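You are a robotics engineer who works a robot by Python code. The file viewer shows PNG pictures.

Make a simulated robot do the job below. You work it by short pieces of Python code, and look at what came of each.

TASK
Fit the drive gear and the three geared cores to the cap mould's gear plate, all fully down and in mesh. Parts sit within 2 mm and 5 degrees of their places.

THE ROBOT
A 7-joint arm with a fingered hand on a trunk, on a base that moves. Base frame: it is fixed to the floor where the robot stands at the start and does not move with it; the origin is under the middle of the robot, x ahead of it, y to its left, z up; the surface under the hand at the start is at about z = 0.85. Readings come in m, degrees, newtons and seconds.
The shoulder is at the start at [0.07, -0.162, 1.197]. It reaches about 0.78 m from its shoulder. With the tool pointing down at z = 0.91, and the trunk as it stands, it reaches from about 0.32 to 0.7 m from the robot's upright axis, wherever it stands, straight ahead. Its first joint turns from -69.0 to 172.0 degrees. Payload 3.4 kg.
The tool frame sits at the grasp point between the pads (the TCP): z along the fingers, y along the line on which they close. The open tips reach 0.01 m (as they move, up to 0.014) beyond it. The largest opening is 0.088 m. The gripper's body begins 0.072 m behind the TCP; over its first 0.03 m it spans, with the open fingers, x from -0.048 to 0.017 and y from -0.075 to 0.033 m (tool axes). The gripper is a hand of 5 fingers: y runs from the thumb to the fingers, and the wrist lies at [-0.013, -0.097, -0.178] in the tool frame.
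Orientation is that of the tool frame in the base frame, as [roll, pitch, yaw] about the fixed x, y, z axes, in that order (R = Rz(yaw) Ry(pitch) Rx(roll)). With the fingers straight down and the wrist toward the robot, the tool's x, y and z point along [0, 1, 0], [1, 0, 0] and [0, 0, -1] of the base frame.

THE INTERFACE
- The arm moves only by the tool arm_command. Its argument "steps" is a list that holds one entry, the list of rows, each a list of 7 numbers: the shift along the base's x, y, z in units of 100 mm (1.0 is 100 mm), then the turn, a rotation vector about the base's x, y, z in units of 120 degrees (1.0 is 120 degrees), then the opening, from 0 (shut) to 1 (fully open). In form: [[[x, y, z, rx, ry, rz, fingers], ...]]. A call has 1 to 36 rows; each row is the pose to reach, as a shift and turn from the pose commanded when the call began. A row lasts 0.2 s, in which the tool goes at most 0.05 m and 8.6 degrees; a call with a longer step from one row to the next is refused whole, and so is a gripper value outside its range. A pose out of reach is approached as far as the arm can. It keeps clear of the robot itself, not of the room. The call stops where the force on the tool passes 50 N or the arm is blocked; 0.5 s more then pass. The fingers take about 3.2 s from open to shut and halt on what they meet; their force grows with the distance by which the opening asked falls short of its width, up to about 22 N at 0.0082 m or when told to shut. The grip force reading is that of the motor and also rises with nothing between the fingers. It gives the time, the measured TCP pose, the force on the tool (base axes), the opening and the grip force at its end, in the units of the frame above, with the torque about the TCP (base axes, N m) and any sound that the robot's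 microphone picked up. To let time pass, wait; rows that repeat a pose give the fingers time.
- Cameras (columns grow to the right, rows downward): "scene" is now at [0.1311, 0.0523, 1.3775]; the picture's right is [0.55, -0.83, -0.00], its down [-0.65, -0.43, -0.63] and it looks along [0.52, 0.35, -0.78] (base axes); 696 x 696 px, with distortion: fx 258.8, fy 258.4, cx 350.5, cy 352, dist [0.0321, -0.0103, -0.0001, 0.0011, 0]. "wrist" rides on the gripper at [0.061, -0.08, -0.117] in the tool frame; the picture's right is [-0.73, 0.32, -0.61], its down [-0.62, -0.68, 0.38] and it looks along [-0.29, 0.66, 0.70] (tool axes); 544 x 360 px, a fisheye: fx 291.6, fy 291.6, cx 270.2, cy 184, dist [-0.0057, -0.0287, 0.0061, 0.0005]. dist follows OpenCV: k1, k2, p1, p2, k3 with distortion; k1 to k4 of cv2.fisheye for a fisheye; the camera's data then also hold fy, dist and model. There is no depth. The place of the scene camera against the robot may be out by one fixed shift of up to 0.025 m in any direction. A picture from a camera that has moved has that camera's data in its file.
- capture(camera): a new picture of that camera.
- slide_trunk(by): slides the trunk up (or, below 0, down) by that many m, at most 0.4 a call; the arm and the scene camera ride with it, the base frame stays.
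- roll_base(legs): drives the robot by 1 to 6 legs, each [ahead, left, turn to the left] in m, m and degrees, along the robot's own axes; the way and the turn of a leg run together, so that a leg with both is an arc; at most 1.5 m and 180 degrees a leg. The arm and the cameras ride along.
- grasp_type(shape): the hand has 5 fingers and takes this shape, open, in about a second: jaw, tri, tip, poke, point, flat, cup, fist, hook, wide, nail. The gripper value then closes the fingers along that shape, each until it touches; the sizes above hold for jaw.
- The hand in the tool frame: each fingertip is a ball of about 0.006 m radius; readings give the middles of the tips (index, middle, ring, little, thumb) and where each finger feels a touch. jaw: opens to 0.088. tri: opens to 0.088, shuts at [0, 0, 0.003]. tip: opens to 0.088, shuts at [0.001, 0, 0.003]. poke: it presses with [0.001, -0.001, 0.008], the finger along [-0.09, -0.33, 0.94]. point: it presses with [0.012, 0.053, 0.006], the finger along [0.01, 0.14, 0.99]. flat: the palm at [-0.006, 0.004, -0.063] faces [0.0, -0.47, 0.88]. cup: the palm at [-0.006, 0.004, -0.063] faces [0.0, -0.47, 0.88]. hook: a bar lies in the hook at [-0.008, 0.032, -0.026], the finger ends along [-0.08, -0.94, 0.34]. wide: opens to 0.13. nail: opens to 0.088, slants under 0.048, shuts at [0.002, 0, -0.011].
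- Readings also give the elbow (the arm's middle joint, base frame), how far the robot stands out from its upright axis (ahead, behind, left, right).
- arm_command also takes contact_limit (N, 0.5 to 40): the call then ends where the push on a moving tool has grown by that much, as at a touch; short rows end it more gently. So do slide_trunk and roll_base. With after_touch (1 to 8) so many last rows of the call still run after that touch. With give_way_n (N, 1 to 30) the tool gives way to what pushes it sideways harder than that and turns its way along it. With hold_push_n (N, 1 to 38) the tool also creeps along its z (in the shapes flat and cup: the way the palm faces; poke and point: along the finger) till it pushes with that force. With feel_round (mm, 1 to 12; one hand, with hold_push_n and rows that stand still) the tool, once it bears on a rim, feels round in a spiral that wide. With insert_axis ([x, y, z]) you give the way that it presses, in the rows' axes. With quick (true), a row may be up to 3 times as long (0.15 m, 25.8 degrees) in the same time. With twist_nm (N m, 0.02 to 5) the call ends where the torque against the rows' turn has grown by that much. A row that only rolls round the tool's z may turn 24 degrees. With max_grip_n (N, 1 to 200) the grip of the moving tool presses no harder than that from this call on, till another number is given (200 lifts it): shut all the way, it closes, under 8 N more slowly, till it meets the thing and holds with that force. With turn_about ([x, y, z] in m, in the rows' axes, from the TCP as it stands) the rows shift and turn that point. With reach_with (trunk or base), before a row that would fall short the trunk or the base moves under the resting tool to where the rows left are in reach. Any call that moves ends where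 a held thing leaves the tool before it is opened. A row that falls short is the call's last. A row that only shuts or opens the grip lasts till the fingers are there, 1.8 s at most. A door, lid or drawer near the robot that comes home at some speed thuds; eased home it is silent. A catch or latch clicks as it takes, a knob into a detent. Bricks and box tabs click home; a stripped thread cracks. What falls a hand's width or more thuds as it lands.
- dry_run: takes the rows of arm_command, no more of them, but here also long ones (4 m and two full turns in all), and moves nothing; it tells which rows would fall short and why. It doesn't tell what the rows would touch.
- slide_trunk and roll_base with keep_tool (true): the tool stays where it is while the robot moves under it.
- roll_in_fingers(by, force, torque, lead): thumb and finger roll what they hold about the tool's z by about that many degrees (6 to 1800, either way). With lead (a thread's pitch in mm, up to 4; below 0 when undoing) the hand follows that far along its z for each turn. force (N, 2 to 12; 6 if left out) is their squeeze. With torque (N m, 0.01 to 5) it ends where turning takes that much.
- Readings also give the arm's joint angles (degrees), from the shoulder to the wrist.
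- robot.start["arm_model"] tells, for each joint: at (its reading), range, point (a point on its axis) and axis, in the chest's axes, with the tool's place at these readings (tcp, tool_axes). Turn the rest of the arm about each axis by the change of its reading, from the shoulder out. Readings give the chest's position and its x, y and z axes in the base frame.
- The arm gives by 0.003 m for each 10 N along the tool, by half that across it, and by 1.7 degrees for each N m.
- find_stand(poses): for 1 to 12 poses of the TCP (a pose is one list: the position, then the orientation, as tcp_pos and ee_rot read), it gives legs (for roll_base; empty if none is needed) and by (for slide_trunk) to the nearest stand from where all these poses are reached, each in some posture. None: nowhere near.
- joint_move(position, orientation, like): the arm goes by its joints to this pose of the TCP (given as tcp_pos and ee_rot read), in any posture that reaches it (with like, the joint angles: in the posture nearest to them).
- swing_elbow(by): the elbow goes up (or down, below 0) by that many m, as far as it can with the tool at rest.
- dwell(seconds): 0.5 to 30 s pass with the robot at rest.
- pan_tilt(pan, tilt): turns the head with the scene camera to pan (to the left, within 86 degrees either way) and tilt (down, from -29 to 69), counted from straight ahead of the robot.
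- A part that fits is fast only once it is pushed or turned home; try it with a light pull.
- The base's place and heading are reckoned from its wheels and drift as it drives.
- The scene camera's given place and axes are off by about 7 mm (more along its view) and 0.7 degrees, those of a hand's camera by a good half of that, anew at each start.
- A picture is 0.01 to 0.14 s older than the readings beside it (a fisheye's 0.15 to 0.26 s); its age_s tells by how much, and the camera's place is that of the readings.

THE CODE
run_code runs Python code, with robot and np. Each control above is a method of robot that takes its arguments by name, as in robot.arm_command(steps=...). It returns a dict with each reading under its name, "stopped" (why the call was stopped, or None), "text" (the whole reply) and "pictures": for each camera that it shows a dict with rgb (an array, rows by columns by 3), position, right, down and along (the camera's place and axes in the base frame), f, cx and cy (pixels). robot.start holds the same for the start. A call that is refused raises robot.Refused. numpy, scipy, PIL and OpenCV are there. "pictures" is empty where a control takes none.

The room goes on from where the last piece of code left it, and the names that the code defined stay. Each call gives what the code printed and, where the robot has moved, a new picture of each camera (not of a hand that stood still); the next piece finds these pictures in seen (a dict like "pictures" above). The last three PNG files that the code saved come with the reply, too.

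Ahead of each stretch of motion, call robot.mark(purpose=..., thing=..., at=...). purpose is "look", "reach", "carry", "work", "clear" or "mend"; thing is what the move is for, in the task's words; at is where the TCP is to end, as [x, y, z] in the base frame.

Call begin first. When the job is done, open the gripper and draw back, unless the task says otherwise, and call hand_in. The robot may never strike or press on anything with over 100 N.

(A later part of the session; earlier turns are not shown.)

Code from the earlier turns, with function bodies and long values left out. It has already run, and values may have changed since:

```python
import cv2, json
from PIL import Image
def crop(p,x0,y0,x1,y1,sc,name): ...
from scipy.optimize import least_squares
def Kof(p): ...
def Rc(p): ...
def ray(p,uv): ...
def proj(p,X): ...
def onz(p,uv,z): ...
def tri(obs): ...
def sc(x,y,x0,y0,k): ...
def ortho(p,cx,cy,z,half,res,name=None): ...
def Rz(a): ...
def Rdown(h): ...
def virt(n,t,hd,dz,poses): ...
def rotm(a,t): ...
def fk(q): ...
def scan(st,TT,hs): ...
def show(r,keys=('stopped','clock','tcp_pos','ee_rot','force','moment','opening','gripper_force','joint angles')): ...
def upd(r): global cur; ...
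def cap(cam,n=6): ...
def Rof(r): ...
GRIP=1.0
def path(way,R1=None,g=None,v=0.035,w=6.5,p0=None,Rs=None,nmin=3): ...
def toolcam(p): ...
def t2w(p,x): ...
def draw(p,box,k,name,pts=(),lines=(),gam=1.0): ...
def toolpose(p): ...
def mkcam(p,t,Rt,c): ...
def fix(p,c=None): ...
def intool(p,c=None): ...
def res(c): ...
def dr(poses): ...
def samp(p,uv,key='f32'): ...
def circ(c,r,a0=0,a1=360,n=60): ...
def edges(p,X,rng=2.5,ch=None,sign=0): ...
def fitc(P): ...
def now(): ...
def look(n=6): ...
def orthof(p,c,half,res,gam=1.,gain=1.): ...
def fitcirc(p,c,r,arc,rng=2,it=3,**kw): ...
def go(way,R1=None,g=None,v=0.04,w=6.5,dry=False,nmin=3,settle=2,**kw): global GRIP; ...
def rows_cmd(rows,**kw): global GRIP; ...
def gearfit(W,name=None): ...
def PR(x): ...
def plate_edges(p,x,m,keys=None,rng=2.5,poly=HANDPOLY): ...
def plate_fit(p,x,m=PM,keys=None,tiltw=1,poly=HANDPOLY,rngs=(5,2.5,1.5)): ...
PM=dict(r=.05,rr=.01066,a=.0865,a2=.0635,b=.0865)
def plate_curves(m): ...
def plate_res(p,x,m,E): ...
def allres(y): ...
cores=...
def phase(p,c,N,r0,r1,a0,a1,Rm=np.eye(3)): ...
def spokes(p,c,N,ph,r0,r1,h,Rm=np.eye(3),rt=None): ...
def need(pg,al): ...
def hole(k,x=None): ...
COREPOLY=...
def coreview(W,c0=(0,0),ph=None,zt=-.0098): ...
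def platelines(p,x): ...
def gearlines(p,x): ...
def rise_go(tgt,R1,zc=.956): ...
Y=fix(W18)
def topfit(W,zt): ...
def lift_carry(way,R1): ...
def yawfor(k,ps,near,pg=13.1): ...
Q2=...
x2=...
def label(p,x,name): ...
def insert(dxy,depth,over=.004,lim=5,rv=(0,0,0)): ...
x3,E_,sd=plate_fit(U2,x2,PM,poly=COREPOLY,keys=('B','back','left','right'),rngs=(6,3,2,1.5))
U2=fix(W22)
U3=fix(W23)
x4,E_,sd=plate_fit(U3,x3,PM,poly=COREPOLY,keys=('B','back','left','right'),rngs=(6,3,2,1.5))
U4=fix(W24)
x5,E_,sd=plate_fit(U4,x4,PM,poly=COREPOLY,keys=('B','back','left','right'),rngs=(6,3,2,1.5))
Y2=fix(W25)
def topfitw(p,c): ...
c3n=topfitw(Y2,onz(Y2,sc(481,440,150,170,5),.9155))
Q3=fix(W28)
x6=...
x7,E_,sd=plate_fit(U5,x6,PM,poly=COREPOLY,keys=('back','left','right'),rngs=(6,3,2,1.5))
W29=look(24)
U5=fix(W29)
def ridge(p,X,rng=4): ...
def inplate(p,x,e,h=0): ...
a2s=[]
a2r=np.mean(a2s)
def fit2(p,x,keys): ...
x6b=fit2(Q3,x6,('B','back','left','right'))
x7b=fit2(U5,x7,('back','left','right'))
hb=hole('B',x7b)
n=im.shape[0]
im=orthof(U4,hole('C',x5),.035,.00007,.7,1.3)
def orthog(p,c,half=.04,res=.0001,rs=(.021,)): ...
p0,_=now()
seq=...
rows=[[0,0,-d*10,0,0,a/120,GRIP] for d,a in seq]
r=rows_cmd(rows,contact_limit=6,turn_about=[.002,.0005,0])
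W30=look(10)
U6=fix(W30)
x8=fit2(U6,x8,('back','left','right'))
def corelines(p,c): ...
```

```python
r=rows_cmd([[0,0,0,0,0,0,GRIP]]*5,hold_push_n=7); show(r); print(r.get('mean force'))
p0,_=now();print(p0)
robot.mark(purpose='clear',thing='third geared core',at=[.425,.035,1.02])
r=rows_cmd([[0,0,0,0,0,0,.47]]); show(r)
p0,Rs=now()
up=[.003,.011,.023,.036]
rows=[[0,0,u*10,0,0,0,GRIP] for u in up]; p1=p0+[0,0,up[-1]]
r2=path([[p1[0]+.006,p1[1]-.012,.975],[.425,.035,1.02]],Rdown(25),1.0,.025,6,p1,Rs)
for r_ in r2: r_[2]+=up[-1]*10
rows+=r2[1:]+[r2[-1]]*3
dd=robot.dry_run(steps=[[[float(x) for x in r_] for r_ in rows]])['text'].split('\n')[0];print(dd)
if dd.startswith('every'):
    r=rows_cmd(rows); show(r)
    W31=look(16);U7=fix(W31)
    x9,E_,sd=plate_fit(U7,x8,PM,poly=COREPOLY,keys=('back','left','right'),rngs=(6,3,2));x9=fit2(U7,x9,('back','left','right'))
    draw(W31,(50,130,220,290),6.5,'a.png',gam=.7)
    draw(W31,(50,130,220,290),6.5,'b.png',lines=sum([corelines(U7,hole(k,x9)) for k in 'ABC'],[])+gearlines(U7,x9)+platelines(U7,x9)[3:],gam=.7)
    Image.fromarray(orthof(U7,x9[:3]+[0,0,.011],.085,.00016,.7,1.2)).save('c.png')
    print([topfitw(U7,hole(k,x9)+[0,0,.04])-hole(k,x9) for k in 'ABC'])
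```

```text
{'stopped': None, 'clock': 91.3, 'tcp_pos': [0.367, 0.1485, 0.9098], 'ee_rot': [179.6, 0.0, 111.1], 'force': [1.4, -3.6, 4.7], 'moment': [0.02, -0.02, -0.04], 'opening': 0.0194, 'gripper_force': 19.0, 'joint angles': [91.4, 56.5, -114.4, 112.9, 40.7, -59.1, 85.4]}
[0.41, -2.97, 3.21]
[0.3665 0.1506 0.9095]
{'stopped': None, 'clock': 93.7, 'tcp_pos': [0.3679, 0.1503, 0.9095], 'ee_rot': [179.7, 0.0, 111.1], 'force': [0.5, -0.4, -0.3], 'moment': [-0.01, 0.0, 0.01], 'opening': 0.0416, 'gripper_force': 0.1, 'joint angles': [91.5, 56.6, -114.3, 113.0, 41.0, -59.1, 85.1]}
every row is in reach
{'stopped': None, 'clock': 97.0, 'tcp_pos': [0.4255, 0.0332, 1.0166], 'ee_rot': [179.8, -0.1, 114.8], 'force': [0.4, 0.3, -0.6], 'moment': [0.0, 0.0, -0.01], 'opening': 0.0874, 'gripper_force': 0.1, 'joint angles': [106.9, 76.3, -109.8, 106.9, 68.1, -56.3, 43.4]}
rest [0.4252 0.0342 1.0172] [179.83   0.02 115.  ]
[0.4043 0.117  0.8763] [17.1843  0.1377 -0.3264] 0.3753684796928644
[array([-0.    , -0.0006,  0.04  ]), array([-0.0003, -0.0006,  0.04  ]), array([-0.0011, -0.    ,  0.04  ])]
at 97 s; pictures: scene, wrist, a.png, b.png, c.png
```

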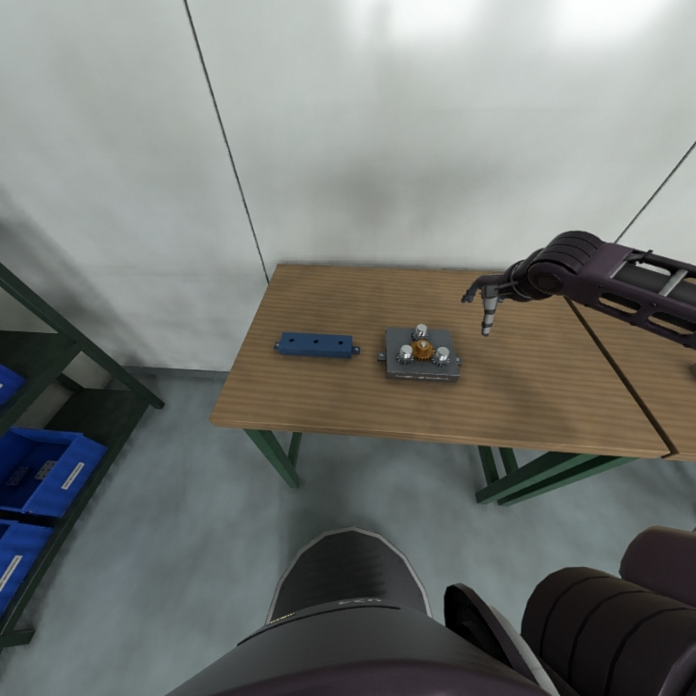

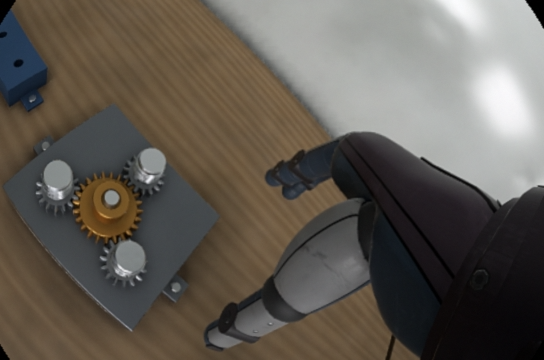

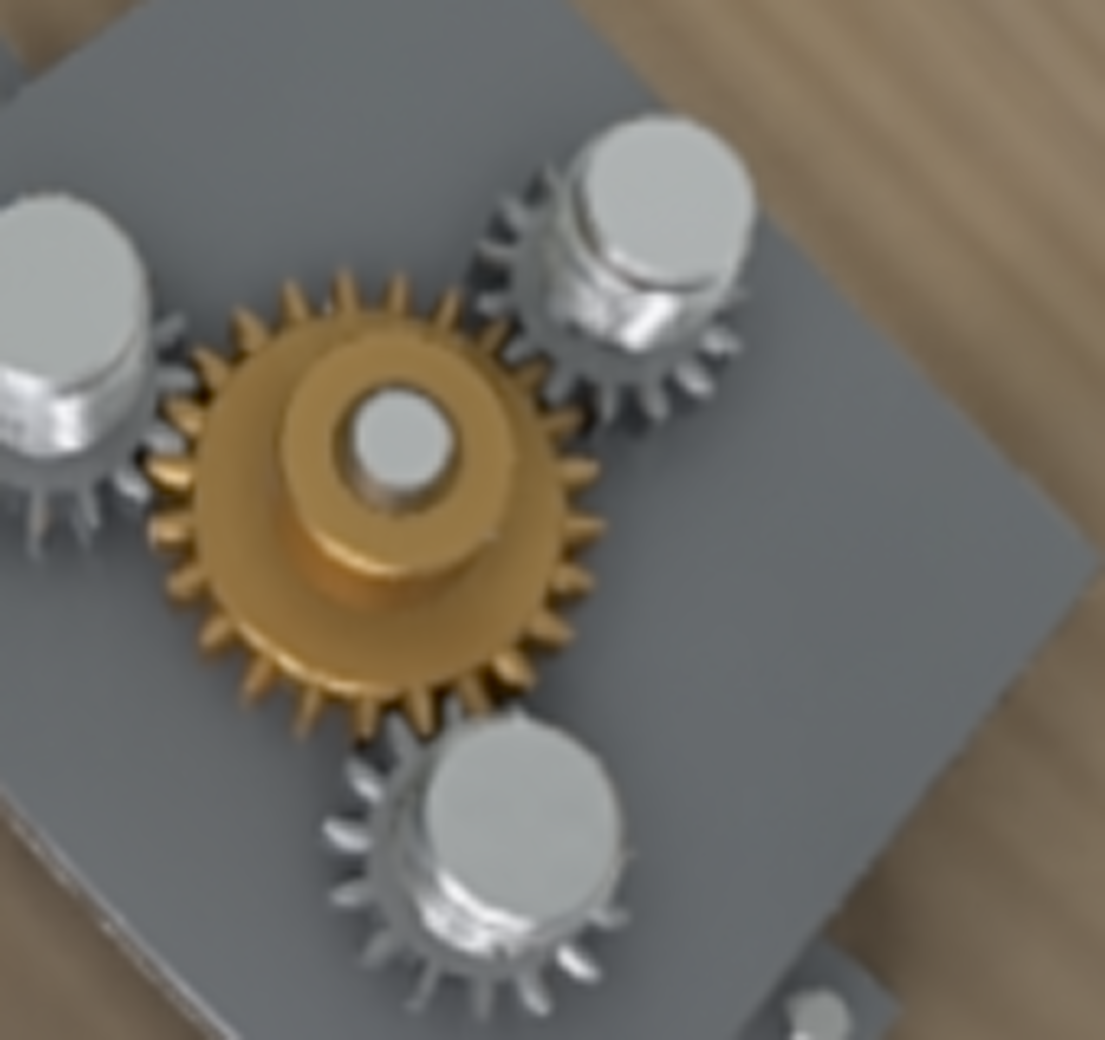

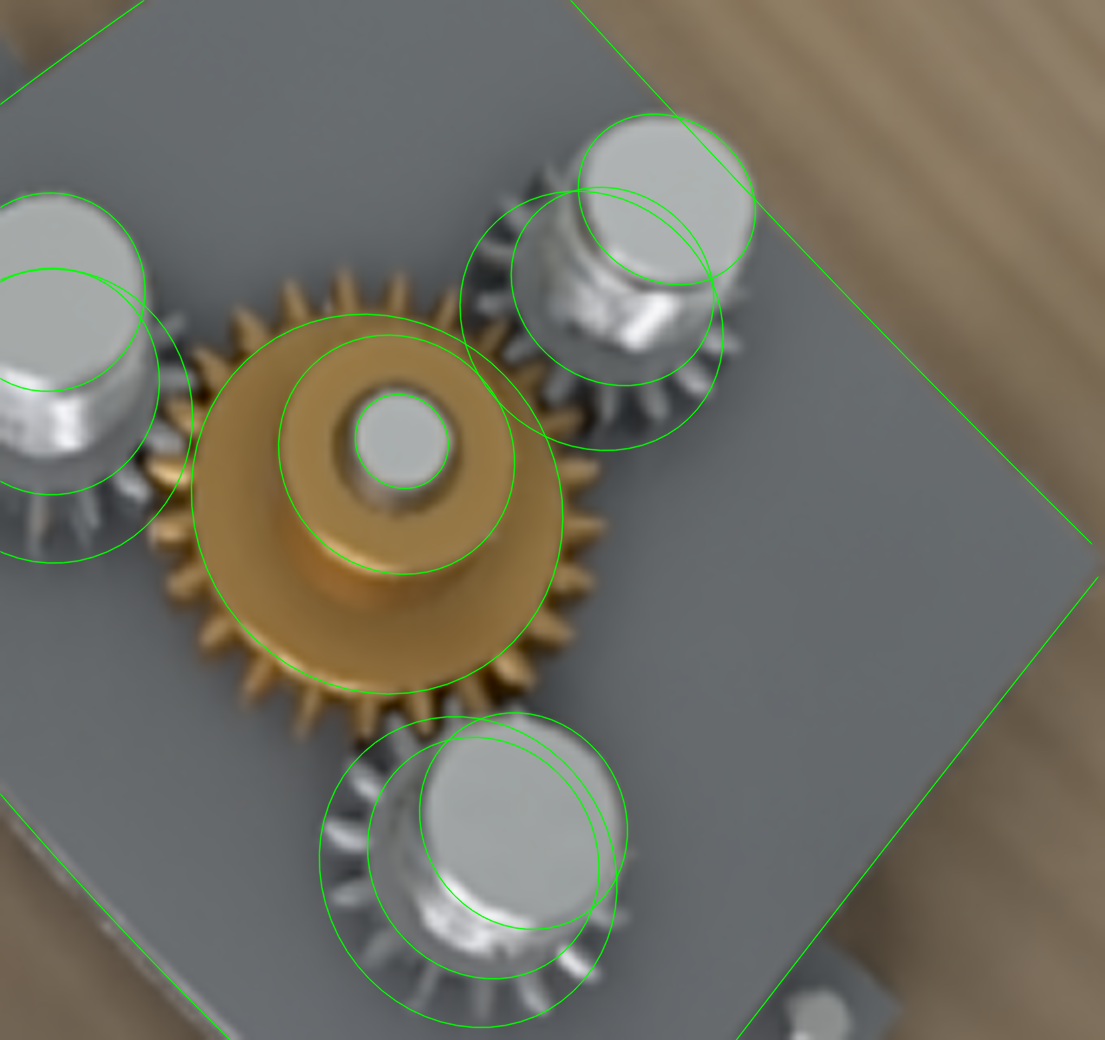

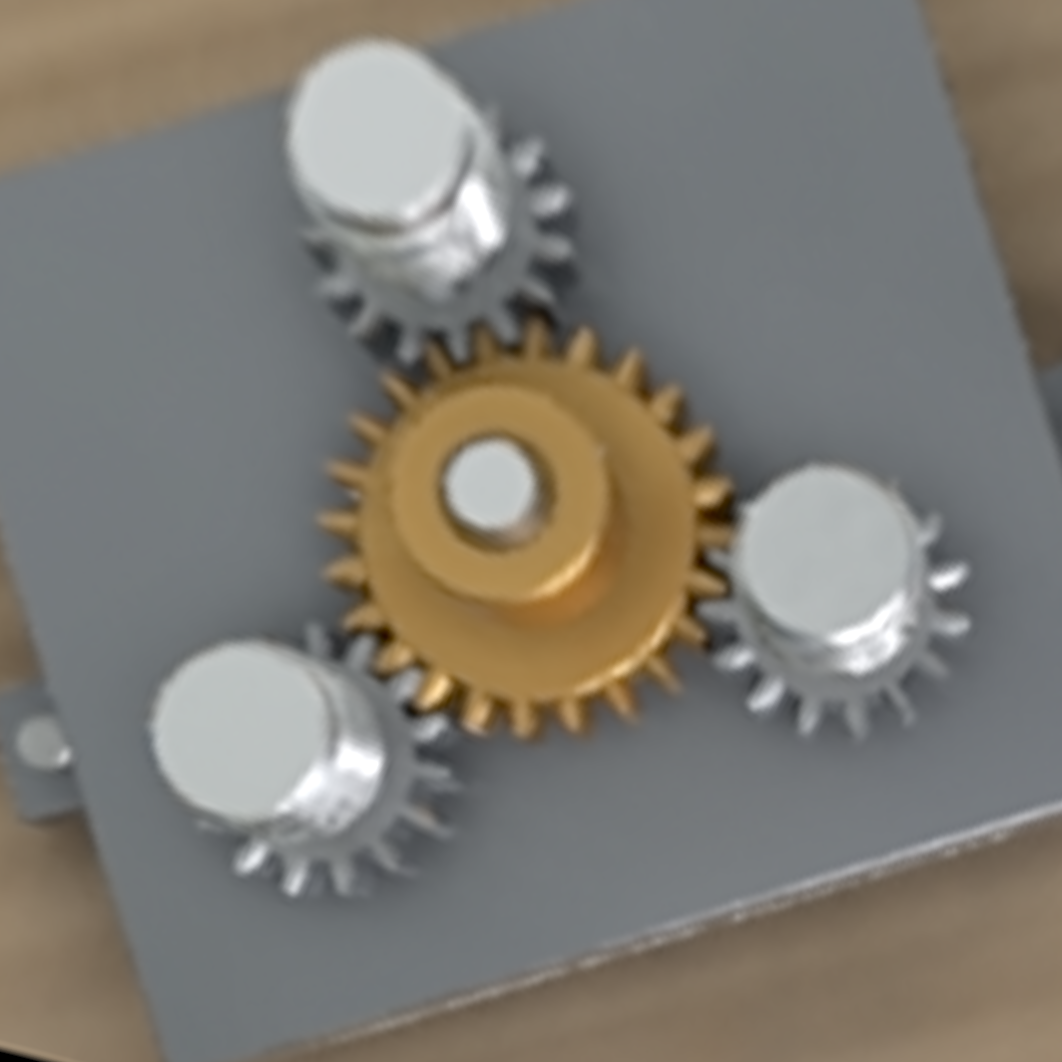

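Request:
hand_in()

```text
Handed in.
```

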